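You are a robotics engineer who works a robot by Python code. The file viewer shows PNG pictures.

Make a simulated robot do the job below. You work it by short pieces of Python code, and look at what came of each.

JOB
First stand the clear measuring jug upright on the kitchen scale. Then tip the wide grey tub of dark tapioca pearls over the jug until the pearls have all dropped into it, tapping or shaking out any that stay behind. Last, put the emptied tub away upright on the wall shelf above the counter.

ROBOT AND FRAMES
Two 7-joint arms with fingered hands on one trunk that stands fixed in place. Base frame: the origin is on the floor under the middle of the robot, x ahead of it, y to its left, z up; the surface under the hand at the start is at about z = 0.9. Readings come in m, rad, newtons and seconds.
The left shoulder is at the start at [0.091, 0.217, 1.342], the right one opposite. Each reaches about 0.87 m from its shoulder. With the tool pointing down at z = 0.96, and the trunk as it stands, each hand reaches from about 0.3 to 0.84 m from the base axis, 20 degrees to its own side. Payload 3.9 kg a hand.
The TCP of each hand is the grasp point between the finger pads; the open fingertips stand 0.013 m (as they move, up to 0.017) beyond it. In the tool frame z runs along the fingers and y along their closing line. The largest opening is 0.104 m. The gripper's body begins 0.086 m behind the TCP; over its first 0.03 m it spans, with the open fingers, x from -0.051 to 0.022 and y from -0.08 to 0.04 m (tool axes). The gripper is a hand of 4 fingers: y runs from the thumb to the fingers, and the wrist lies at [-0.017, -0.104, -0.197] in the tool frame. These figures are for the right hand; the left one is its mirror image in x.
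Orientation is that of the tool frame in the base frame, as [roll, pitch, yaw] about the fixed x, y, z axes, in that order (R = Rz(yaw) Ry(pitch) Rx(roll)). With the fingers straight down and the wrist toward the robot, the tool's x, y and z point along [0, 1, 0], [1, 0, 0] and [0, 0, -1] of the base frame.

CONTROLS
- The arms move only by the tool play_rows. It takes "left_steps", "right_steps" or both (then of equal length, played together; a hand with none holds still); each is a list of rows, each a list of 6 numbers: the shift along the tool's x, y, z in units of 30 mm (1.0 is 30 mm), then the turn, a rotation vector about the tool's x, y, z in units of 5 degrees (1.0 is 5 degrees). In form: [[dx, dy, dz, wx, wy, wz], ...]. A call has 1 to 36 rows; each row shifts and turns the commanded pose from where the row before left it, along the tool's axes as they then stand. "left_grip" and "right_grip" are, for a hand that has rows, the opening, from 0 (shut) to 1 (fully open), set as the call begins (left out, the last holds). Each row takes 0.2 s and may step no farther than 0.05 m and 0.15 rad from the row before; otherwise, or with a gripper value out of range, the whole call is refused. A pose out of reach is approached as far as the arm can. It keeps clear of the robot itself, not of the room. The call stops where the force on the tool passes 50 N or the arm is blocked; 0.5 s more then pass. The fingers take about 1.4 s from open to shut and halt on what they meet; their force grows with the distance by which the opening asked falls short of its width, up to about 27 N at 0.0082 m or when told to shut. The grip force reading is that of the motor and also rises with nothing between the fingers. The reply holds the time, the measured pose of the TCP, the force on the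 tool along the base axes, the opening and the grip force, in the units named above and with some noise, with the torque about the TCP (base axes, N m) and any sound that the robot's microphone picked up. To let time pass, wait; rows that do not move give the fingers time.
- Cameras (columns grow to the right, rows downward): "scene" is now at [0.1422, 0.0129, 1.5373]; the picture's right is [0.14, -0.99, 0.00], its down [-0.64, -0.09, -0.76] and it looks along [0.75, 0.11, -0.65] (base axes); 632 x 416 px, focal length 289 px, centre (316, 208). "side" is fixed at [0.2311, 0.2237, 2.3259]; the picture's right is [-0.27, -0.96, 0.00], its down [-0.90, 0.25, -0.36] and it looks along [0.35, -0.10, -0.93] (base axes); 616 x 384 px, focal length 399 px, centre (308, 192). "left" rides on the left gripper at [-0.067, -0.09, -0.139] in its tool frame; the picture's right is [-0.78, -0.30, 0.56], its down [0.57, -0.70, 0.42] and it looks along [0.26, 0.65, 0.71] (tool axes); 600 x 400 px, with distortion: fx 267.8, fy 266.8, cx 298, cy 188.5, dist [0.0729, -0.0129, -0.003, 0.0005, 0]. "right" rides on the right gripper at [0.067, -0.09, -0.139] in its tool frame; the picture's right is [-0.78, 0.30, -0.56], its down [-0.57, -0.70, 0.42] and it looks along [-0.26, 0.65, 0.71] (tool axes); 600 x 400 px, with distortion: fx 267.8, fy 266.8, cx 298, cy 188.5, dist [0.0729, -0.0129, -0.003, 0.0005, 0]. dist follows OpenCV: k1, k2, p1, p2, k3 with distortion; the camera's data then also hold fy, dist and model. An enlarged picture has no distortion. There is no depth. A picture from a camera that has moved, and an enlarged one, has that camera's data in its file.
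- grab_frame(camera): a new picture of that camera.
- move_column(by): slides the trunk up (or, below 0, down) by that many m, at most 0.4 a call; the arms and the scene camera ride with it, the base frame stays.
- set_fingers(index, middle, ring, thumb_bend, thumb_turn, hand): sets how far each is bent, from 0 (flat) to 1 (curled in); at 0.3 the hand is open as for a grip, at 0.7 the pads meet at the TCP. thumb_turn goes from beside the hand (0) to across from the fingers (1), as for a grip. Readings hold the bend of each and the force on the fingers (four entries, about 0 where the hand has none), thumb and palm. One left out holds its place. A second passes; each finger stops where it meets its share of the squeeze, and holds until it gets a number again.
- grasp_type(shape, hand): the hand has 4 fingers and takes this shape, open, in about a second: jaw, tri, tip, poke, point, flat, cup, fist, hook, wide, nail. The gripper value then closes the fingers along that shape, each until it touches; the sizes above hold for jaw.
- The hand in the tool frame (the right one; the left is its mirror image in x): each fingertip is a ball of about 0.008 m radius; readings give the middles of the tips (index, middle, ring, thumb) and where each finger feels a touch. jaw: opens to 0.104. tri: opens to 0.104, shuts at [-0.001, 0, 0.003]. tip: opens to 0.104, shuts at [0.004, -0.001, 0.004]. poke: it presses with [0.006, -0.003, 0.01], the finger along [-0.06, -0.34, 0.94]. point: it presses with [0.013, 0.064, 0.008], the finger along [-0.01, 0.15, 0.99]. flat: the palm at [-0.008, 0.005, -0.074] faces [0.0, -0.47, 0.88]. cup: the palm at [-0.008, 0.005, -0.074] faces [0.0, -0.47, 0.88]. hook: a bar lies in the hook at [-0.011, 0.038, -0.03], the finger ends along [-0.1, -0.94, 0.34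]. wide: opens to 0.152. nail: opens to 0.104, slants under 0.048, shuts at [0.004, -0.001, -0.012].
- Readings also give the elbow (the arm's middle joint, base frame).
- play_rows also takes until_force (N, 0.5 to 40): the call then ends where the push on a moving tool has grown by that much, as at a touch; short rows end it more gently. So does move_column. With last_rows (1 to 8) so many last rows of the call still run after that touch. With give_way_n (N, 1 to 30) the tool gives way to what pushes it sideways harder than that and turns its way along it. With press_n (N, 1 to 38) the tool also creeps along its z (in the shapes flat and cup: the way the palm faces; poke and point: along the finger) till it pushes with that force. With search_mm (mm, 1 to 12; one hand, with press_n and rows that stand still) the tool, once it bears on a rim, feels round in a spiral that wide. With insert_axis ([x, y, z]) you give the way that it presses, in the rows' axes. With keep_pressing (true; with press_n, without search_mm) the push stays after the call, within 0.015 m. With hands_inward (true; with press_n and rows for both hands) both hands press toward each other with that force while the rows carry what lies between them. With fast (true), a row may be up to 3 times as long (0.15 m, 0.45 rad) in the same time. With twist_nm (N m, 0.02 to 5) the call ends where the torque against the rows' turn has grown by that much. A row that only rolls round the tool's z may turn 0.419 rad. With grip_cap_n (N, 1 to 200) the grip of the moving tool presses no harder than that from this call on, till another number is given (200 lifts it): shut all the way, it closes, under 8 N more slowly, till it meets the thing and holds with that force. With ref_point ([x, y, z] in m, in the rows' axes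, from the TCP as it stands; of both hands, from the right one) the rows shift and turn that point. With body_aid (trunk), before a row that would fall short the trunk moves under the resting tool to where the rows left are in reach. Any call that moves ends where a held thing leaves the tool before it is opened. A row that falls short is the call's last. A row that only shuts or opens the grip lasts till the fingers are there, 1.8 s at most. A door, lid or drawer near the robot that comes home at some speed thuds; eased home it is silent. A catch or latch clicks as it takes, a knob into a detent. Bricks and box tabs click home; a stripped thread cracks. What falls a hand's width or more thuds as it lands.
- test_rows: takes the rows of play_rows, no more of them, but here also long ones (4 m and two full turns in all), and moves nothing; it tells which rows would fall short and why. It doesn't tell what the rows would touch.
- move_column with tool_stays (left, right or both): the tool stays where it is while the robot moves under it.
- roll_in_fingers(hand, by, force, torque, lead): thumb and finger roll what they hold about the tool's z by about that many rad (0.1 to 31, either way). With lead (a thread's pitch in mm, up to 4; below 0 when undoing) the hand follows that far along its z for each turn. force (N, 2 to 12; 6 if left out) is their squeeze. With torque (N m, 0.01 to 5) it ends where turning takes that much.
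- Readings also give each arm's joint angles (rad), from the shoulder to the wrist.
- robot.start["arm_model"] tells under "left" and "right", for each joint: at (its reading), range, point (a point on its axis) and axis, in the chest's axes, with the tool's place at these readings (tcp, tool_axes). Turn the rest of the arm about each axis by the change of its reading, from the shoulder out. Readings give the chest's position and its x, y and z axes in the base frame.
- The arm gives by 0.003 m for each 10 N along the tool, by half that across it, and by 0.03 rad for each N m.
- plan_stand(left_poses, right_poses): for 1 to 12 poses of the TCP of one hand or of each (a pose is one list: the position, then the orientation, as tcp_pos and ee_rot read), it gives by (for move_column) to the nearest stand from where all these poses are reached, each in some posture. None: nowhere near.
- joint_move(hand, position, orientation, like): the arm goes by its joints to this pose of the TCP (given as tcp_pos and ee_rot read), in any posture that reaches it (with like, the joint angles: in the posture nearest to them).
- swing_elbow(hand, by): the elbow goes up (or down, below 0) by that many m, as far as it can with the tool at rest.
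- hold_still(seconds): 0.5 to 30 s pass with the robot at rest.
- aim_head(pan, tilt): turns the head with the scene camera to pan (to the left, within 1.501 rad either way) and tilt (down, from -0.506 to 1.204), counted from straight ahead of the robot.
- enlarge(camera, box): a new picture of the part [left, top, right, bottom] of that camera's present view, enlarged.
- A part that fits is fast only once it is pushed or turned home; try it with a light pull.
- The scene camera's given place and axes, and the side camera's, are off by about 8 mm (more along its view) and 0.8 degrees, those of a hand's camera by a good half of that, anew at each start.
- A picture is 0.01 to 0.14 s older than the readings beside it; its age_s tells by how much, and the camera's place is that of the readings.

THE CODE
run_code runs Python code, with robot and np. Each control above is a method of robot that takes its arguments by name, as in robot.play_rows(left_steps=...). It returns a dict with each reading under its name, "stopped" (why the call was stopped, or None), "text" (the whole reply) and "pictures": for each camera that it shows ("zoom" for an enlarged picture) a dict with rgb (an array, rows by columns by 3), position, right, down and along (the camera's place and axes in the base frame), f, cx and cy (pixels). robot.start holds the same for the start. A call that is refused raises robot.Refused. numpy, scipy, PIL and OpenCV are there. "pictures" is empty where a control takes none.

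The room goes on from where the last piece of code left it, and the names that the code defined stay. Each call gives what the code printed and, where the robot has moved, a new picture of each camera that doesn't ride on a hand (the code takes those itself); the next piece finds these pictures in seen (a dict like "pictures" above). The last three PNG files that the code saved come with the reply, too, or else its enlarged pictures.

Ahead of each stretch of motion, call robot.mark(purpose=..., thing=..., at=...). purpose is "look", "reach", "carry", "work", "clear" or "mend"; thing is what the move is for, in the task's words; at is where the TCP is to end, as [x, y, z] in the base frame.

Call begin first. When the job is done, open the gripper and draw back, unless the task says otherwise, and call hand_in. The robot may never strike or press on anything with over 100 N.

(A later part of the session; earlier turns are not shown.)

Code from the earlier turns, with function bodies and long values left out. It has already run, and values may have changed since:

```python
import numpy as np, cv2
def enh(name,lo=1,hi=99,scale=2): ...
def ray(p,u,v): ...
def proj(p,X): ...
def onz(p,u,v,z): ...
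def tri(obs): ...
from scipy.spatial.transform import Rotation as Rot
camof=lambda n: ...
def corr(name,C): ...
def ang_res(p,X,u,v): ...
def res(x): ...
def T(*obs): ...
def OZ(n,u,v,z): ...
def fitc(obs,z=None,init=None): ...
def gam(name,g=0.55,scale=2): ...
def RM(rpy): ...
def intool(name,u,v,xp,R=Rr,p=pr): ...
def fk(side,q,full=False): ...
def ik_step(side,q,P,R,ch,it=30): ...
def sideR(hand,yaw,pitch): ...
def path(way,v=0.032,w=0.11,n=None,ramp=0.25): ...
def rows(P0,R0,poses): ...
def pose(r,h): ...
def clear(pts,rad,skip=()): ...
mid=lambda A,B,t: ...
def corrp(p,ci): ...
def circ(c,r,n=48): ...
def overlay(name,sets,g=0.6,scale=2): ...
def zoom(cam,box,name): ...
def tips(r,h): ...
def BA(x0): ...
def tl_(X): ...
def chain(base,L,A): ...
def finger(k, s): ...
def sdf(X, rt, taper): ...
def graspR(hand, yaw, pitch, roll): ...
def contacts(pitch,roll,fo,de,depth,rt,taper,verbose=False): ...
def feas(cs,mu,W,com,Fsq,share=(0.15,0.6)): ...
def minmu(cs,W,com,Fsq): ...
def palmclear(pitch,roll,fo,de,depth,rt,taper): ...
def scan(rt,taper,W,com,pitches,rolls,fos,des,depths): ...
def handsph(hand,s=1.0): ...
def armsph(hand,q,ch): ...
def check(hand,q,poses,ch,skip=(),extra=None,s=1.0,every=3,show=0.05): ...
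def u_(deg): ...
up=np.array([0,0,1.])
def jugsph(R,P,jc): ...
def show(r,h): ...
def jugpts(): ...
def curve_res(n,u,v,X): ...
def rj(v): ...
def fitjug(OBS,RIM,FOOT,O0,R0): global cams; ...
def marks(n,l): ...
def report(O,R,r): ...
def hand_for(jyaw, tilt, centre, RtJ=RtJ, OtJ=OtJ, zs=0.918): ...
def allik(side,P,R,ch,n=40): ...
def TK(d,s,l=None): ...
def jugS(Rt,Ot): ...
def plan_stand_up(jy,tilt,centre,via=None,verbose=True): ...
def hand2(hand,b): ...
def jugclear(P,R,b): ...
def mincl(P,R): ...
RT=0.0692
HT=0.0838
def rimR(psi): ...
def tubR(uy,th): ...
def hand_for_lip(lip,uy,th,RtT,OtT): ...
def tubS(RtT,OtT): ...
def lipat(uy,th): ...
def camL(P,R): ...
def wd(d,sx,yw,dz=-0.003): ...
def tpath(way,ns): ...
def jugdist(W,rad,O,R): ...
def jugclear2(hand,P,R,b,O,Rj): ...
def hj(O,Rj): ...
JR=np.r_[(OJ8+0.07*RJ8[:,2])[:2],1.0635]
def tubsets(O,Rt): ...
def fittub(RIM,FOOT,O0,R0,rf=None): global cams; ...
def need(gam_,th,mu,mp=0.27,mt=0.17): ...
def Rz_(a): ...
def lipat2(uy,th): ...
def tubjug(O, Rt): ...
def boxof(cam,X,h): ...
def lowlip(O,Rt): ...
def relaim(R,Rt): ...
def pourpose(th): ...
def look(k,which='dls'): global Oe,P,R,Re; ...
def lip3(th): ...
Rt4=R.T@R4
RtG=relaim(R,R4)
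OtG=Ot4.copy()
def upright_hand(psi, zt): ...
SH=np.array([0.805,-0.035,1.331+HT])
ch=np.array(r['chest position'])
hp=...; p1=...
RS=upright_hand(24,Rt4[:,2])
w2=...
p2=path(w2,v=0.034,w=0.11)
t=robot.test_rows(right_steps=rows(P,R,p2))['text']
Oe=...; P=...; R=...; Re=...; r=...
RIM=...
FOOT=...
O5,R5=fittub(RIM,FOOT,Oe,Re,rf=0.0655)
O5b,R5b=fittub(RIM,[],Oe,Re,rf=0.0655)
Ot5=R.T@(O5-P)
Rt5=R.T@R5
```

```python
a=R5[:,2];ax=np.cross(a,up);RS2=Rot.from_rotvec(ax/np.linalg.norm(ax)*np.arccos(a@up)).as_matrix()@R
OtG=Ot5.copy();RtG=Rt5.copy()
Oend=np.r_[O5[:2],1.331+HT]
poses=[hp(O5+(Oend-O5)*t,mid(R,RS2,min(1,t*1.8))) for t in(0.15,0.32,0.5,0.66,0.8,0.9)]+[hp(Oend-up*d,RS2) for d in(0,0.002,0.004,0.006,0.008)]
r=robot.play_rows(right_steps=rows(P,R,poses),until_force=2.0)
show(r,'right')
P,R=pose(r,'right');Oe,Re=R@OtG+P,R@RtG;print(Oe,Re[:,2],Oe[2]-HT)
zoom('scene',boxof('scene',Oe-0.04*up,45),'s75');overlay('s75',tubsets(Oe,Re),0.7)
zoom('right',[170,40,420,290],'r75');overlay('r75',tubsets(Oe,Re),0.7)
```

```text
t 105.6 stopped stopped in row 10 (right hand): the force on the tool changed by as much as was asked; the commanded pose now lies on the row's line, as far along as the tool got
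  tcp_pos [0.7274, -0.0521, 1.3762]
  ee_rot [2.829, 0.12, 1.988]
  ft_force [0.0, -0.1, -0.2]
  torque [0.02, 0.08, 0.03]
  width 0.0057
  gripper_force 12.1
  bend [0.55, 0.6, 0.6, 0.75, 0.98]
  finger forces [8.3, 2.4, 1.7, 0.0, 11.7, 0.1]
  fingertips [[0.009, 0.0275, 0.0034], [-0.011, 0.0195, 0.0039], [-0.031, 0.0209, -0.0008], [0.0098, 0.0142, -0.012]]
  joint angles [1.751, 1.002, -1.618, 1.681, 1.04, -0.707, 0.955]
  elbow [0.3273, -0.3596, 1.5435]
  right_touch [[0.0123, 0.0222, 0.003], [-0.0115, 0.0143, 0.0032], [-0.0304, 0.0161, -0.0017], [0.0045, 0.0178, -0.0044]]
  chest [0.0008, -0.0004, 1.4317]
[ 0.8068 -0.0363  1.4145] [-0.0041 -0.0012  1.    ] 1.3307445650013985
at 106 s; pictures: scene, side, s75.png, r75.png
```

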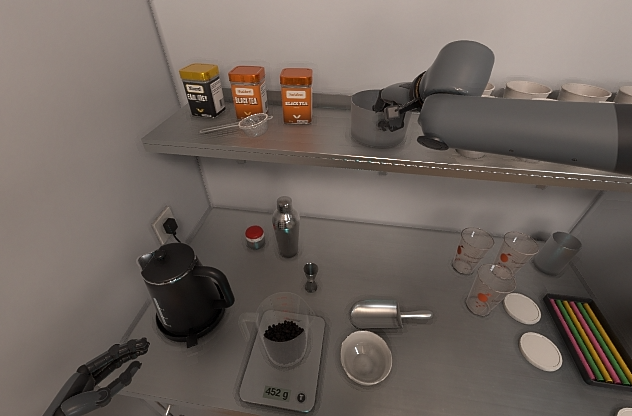

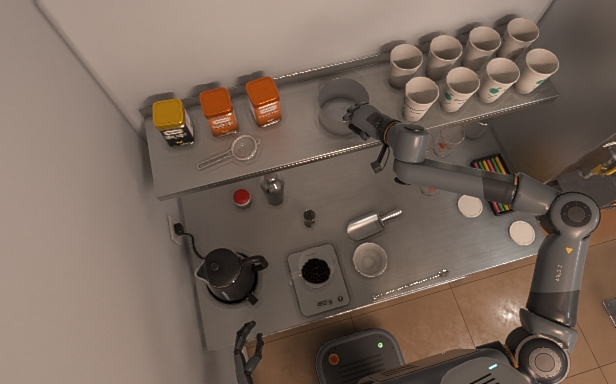

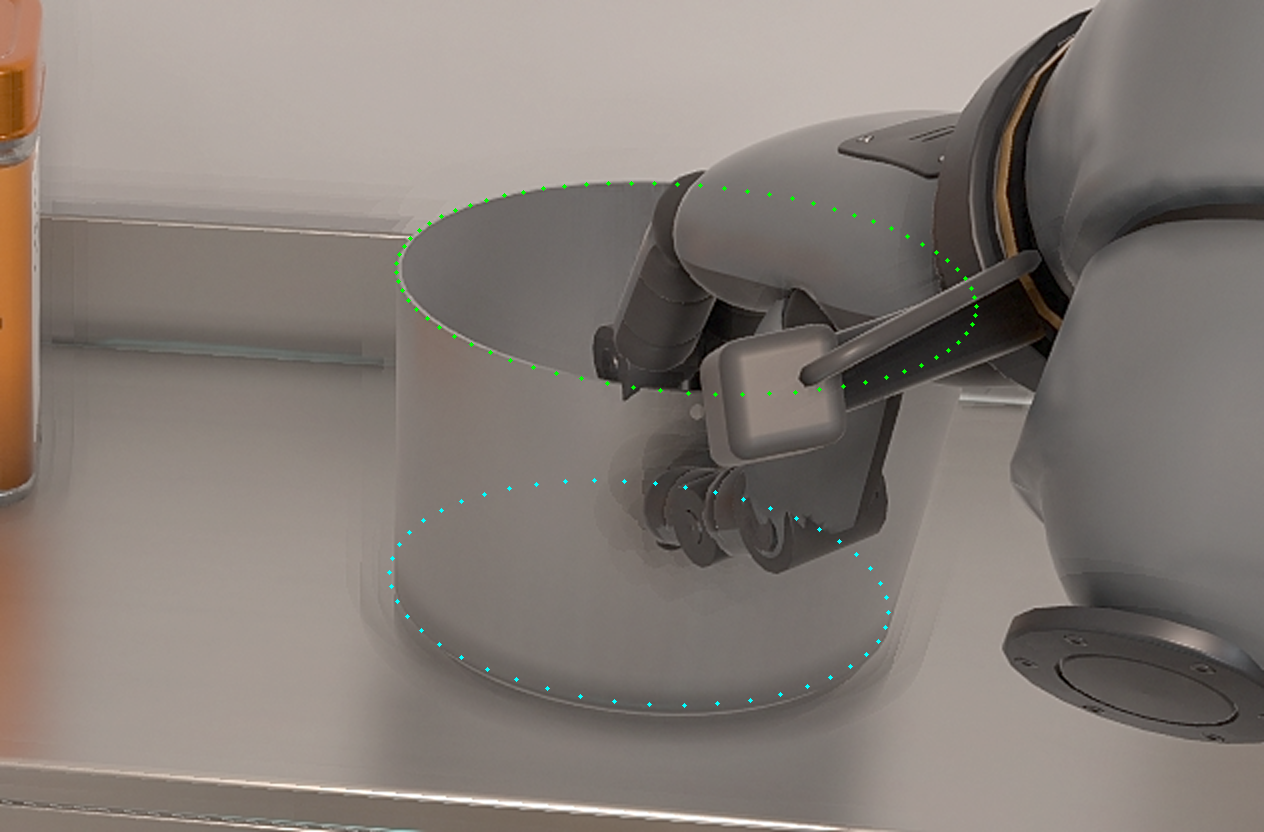

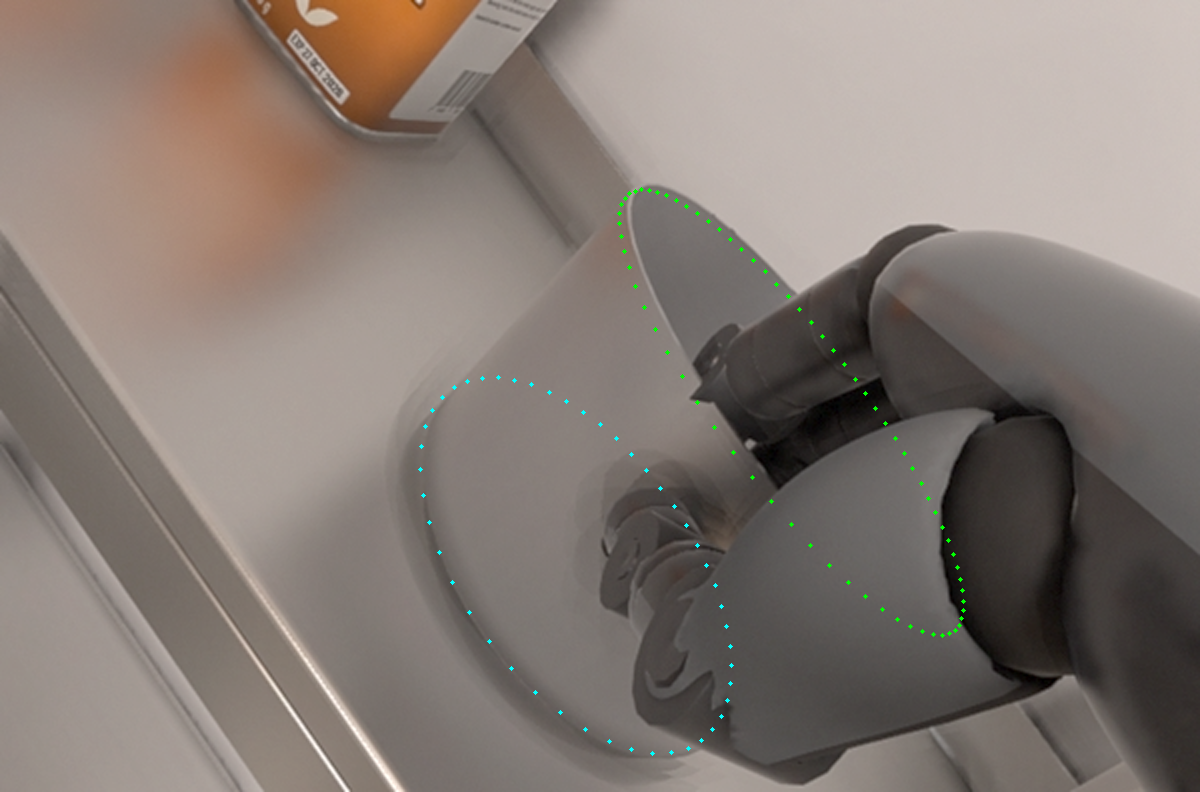

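```python
def tubdist(S,O):
    X=S[:,:3]-O;rad=np.hypot(X[:,0],X[:,1]);z=X[:,2];zc=np.clip(z,-HT,0);rw=RT-0.001+0.0035*zc/HT
    return (np.hypot(rad-rw,z-zc)-S[:,3]-0.001).min()
def handclear(P,R,b,O):
    out=[]
    for s in hand2('right',b):
        W=np.c_[s[:,:3]@R.T+P,s[:,3]];out.append((round(1000*tubdist(W,O)),round(1000*clear(W[:,:3],W[:,3],('tub',))['shelf'])))
    return out
for b in([.55,.6,.6,.75],[.45,.45,.45,.53],[.4,.4,.4,.45],[.3,.3,.3,.3]):print(b,handclear(P,R,b,Oe))
robot.mark(purpose='clear',thing='emptied tub on the wall shelf',at=[0.52,-0.2,1.40])
r=robot.set_fingers(index=0.38,middle=0.38,ring=0.38,thumb_bend=0.45,hand='right')
show(r,'right')
P,R=pose(r,'right')
zoom('scene',boxof('scene',Oe-0.04*up,45),'s76');overlay('s76',tubsets(Oe,Re),0.7)
zoom('right',[170,40,420,290],'r76');overlay('r76',tubsets(Oe,Re),0.7)
zoom('side',boxof('side',Oe,45),'d76');overlay('d76',tubsets(Oe,Re),0.7)
```

```text
[0.55, 0.6, 0.6, 0.75] [(-2, 41), (-1, 41), (-3, 48), (5, 39), (39, 118)]
[0.45, 0.45, 0.45, 0.53] [(3, 45), (12, 47), (13, 54), (33, 26), (39, 118)]
[0.4, 0.4, 0.4, 0.45] [(5, 47), (15, 49), (16, 56), (43, 23), (39, 118)]
[0.3, 0.3, 0.3, 0.3] [(9, 51), (18, 54), (22, 60), (50, 25), (39, 118)]
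t 106.9 stopped None
  tcp_pos [0.7276, -0.052, 1.3759]
  ee_rot [2.828, 0.122, 1.989]
  ft_force [0.2, 0.1, 0.6]
  torque [-0.02, 0.02, 0.02]
  width 0.0739
  gripper_force 0.0
  bend [0.38, 0.4, 0.38, 0.46, 1.0]
  finger forces [0.0, 0.0, 0.1, 0.0, 0.0, 0.1]
  fingertips [[0.0111, 0.0485, 0.0042], [-0.0111, 0.0466, 0.0038], [-0.0346, 0.0496, -0.0006], [-0.0004, -0.0389, 0.0033]]
  joint angles [1.749, 1.002, -1.618, 1.679, 1.033, -0.707, 0.96]
  elbow [0.3267, -0.3615, 1.543]
  chest [0.0005, -0.0004, 1.4317]
at 107 s; pictures: scene, side, s76.png, r76.png, d76.png
```

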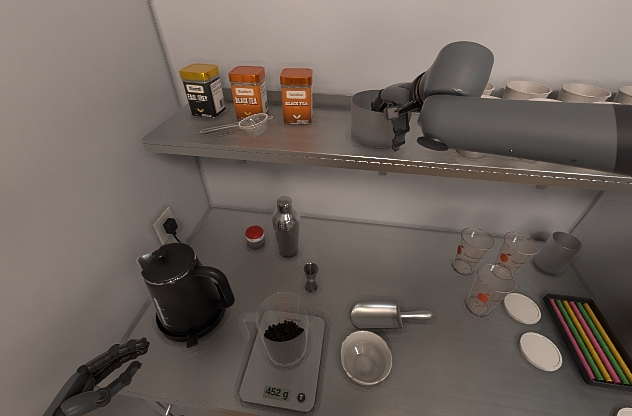

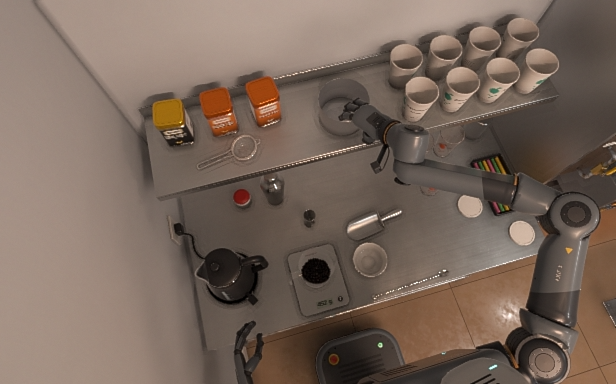

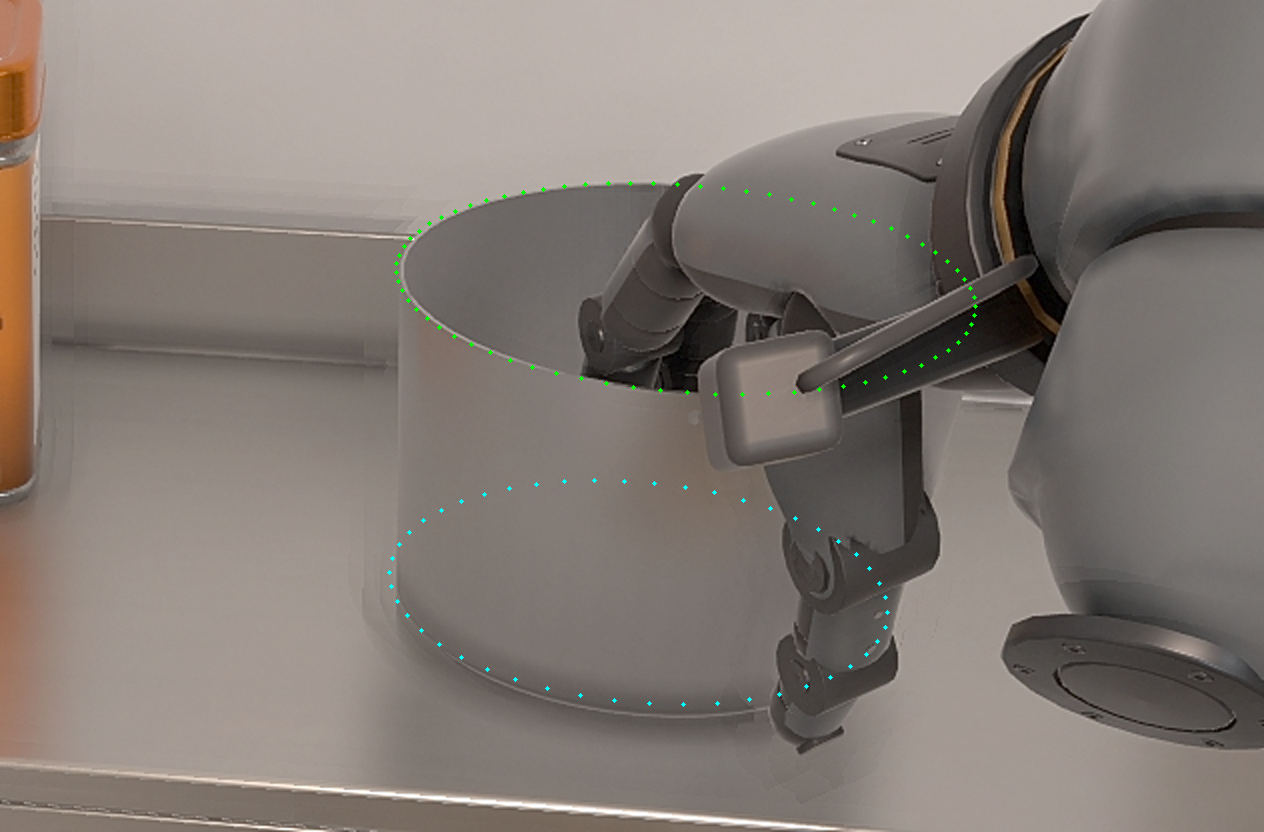

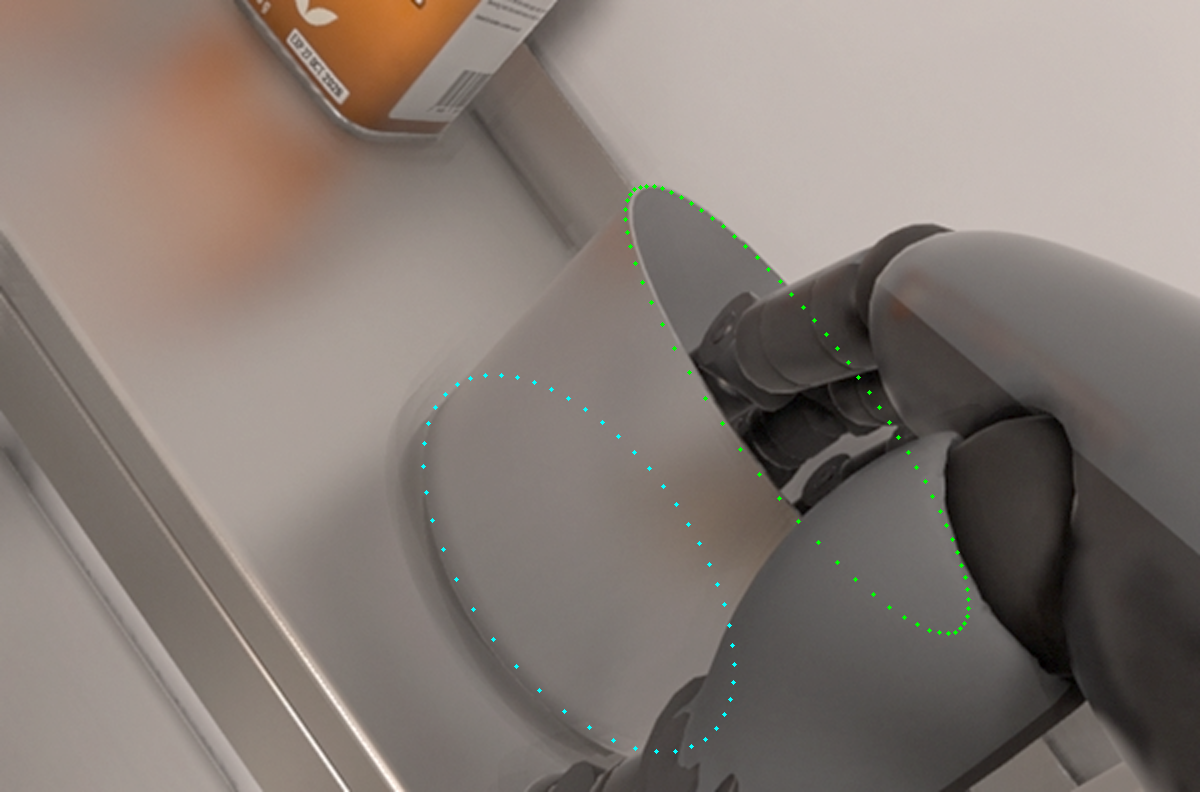

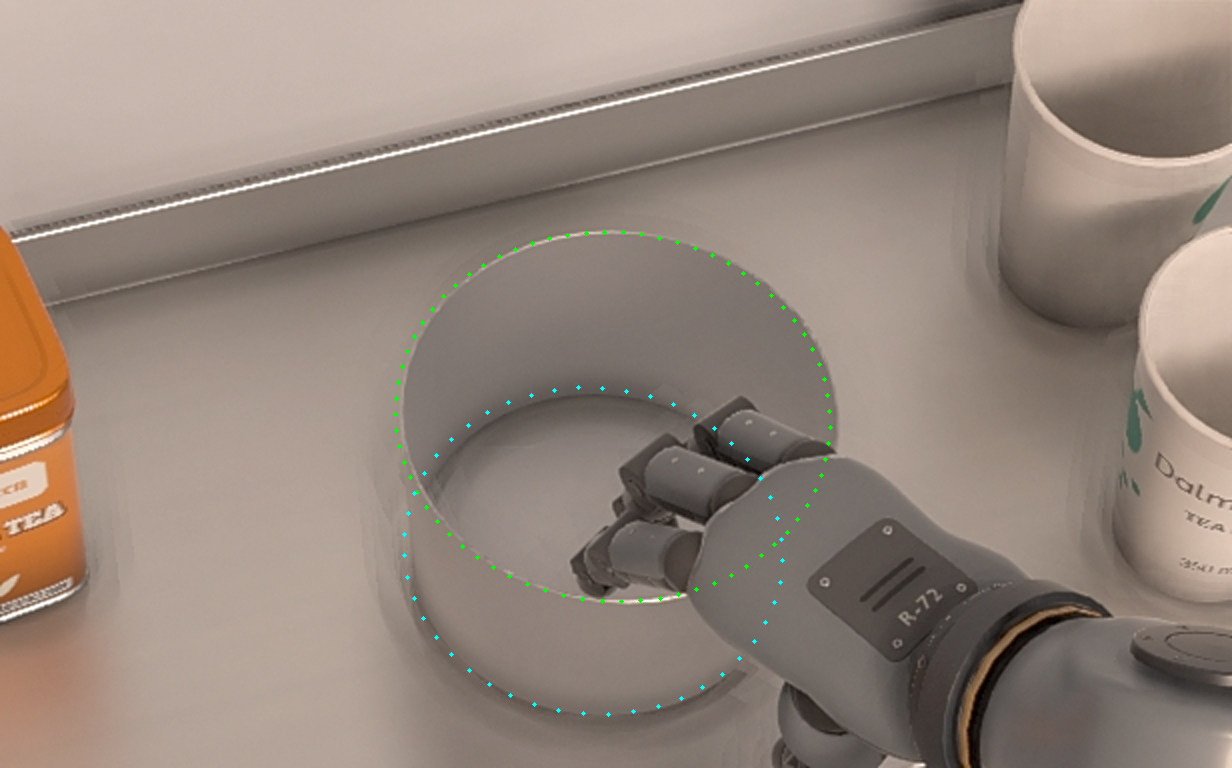

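```python
inw=np.r_[(Oe-P)[:2],0];inw/=np.linalg.norm(inw)
RE=mid(R,rimR(20),0.7)
way=[(P,R),(P+0.005*inw+0.035*up,R),(P+0.000*inw+0.075*up,R),(np.array([0.65,-0.10,1.468]),mid(R,RE,0.4)),(np.array([0.54,-0.20,1.44]),RE)]
poses=path(way,v=0.03,w=0.1,ramp=0.3);print(len(poses))
ok=True
for a,b in poses:
    c=handclear(a,b,[.38,.4,.38,.46],Oe);c2=handclear(a,b,[.3,.3,.3,.3],Oe)
    print(a.round(3),[x[0] for x in c],[x[0] for x in c2]);ok&=min(min(x) for x in c+c2)>=5
check('right',np.array(r['right_joint angles']),poses,ch,skip=('tub',),s=2,every=4,show=0.09)
t=robot.test_rows(right_steps=rows(P,R,poses))['text'];print(t,ok)
```

```text
16
[ 0.728 -0.052  1.379] [7, 17, 19, 41, 41] [11, 20, 24, 49, 41]
[ 0.73  -0.051  1.388] [12, 22, 24, 39, 49] [16, 28, 30, 48, 49]
[ 0.732 -0.051  1.402] [19, 29, 29, 36, 62] [24, 37, 37, 48, 62]
[ 0.732 -0.051  1.425] [27, 35, 38, 35, 84] [33, 47, 47, 52, 84]
[ 0.728 -0.052  1.45 ] [44, 50, 56, 44, 110] [50, 60, 63, 60, 110]
[ 0.713 -0.059  1.459] [48, 51, 57, 62, 122] [53, 59, 64, 78, 122]
[ 0.686 -0.076  1.465] [54, 55, 62, 93, 139] [56, 58, 64, 110, 139]
[ 0.657 -0.095  1.468] [70, 72, 79, 126, 158] [68, 70, 77, 143, 158]
[ 0.635 -0.112  1.468] [88, 91, 97, 152, 175] [84, 86, 93, 170, 175]
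[ 0.613 -0.129  1.466] [108, 112, 118, 178, 193] [103, 105, 113, 196, 193]
[ 0.592 -0.148  1.462] [130, 135, 141, 204, 211] [123, 126, 134, 222, 211]
[ 0.573 -0.166  1.456] [151, 157, 163, 228, 229] [144, 147, 156, 246, 229]
[ 0.558 -0.18   1.45 ] [169, 174, 180, 247, 243] [161, 165, 173, 265, 243]
[ 0.548 -0.191  1.445] [181, 187, 193, 261, 253] [173, 177, 186, 278, 253]
[ 0.542 -0.198  1.441] [189, 195, 201, 269, 259] [180, 185, 193, 286, 259]
[ 0.54 -0.2   1.44] [191, 198, 204, 272, 261] [183, 187, 196, 288, 261]
0 [ 0.728 -0.052  1.379] q [ 1.75  1.   -1.61  1.67  1.05 -0.71  0.94] elb [ 0.33 -0.36  1.54] wr [ 0.58 -0.11  1.53] err 0.0000
4 [ 0.728 -0.052  1.45 ] q [ 1.85  1.   -1.54  1.61  1.25 -0.8   0.78] elb [ 0.32 -0.35  1.57] wr [ 0.58 -0.11  1.61] err 0.0000
8 [ 0.635 -0.112  1.468] q [ 1.85  1.38 -1.49  2.04  1.25 -0.85  0.88] elb [ 0.25 -0.43  1.57] wr [ 0.49 -0.18  1.62] err 0.0000
12 [ 0.558 -0.18   1.45 ] q [ 1.8   1.76 -1.46  2.35  1.3  -0.79  0.85] elb [ 0.15 -0.48  1.56] wr [ 0.41 -0.25  1.6 ] err 0.0000
15 [ 0.54 -0.2   1.44] q [ 1.77  1.87 -1.46  2.42  1.31 -0.76  0.82] elb [ 0.12 -0.49  1.55] wr [ 0.39 -0.27  1.59] err 0.0000
{'shelf': (0.021, 0), 'cups': (0.073, 8), 'bracket': (0.062, 0)}
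every row is in reach
right fingertips at the last pose, as now bent (base frame): [[0.58, -0.173, 1.452], [0.586, -0.194, 1.452], [0.596, -0.215, 1.458], [0.507, -0.215, 1.425]] True
at 107 s; pictures: scene, side
```

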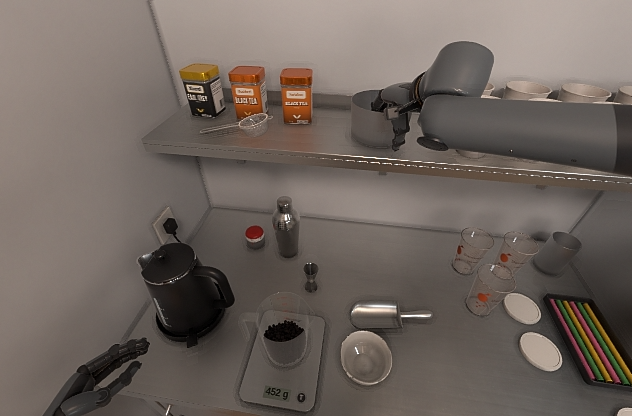

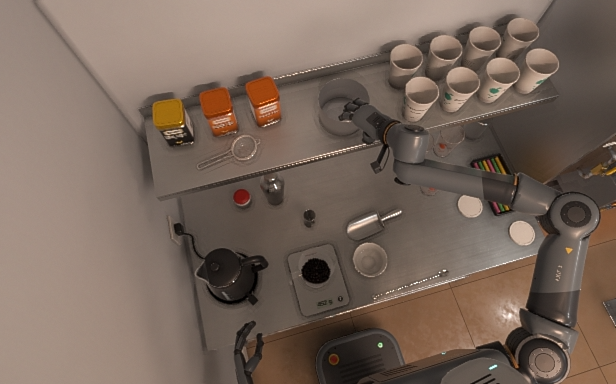

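```python
robot.mark(purpose='clear',thing='emptied tub on the wall shelf',at=[0.54,-0.20,1.44])
r=robot.play_rows(right_steps=rows(P,R,poses),right_grip=1.0)
show(r,'right')
r=robot.set_fingers(thumb_bend=0.3,hand='left')
show(r,'left')
zoom('side',boxof('side',Oe,50),'d77');overlay('d77',tubsets(Oe,Re),0.7)
zoom('scene',[120,190,450,416],'s77');gam('s77',0.65)
zoom('side',[170,150,450,340],'d78');gam('d78',0.65)
```

```text
t 110.5 stopped None
  tcp_pos [0.5387, -0.2024, 1.4404]
  ee_rot [2.808, 0.035, 1.944]
  ft_force [-0.4, 0.8, -0.2]
  torque [0.0, 0.01, 0.01]
  width 0.0967
  gripper_force 0.1
  bend [0.31, 0.3, 0.3, 0.35, 0.98]
  finger forces [0.1, 0.1, 0.1, 0.1, 0.1, 0.0]
  fingertips [[0.0126, 0.0579, 0.0032], [-0.0117, 0.0602, 0.0043], [-0.0345, 0.0597, 0.0005], [0.0001, -0.0602, 0.001]]
  joint angles [1.81, 1.871, -1.497, 2.421, 1.328, -0.759, 0.806]
  elbow [0.1166, -0.4871, 1.5504]
  chest [0.0004, -0.0006, 1.4313]
t 111.8 stopped None
  tcp_pos [0.285, 0.3356, 1.1147]
  ee_rot [-3.129, 1.377, 2.137]
  ft_force [-0.8, -0.1, 0.1]
  torque [-0.01, 0.01, 0.01]
  width 0.0629
  gripper_force 0.1
  bend [0.36, 0.32, 0.27, 0.37, 1.0]
  finger forces [0.0, 0.0, 0.0, 0.1, 0.1, 0.0]
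  fingertips [[-0.0115, 0.0514, 0.0044], [0.0113, 0.0571, 0.0044], [0.0353, 0.0633, -0.0014], [0.0048, -0.0256, 0.005]]
  joint angles [-1.08, 0.522, 0.11, 1.986, -0.389, 0.709, 2.234]
  elbow [-0.1822, 0.332, 1.3091]
  chest [0.0004, -0.0005, 1.4313]
at 113 s; pictures: scene, side, d77.png, s77.png, d78.png
```

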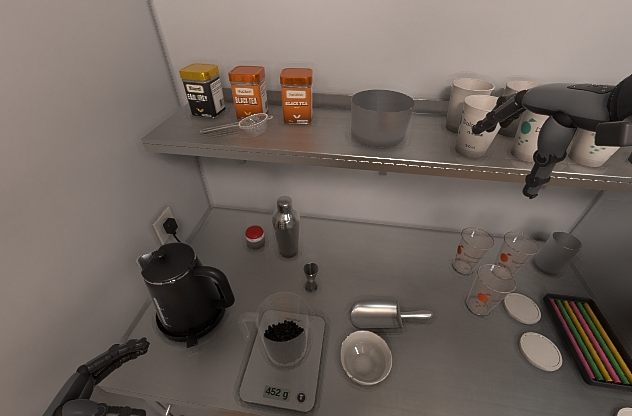

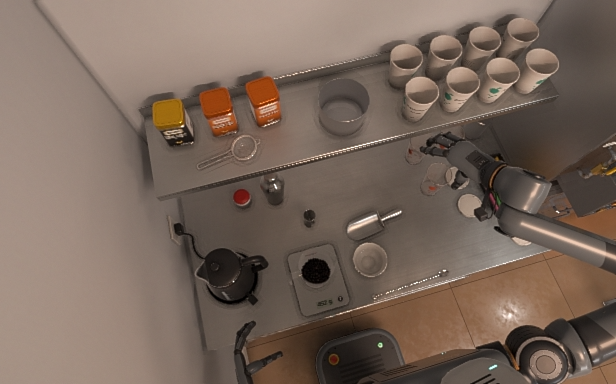

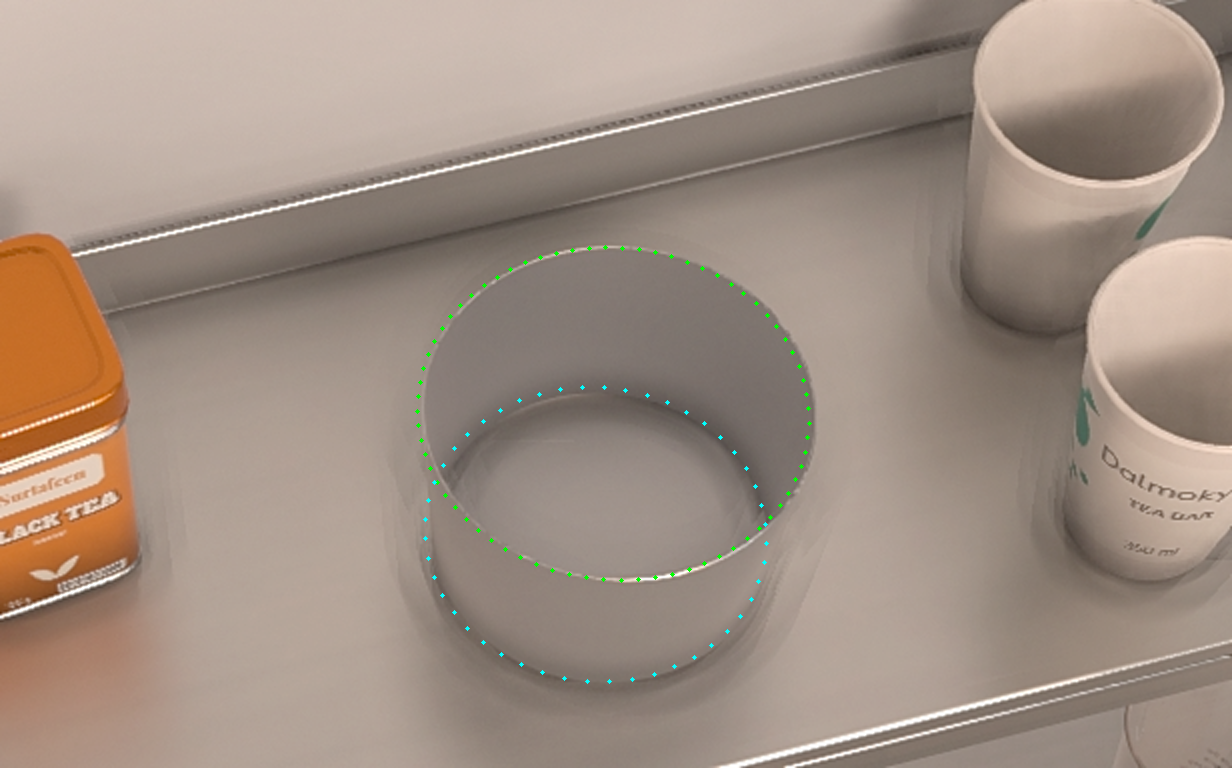

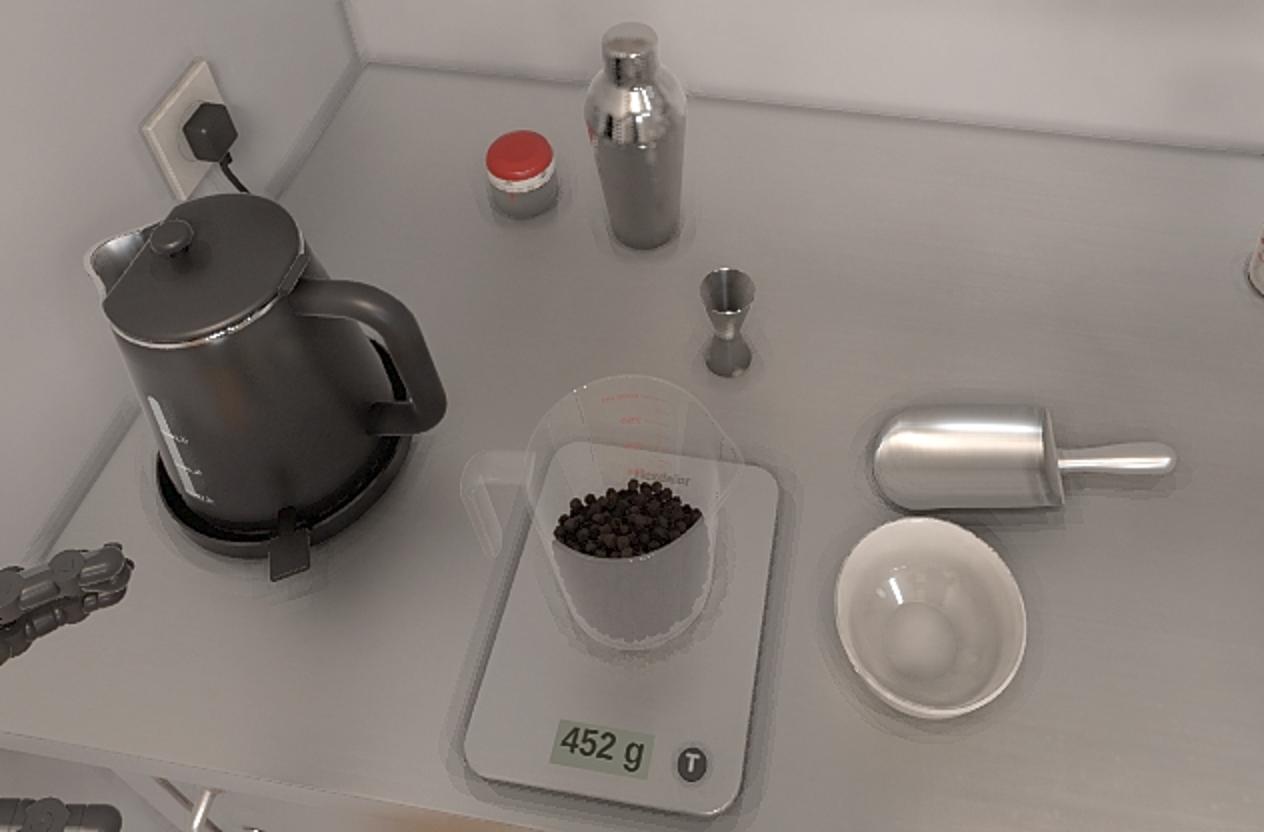

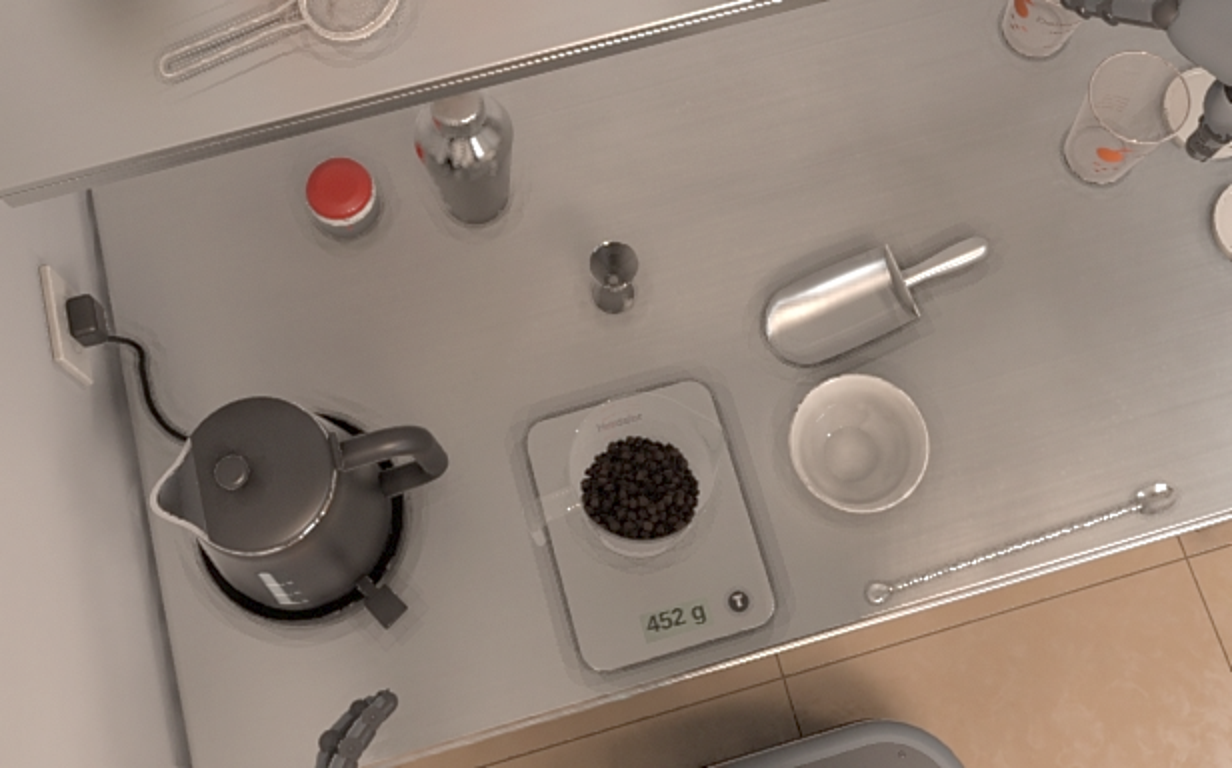

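Request:
hand_in()

```text
Handed in.
```

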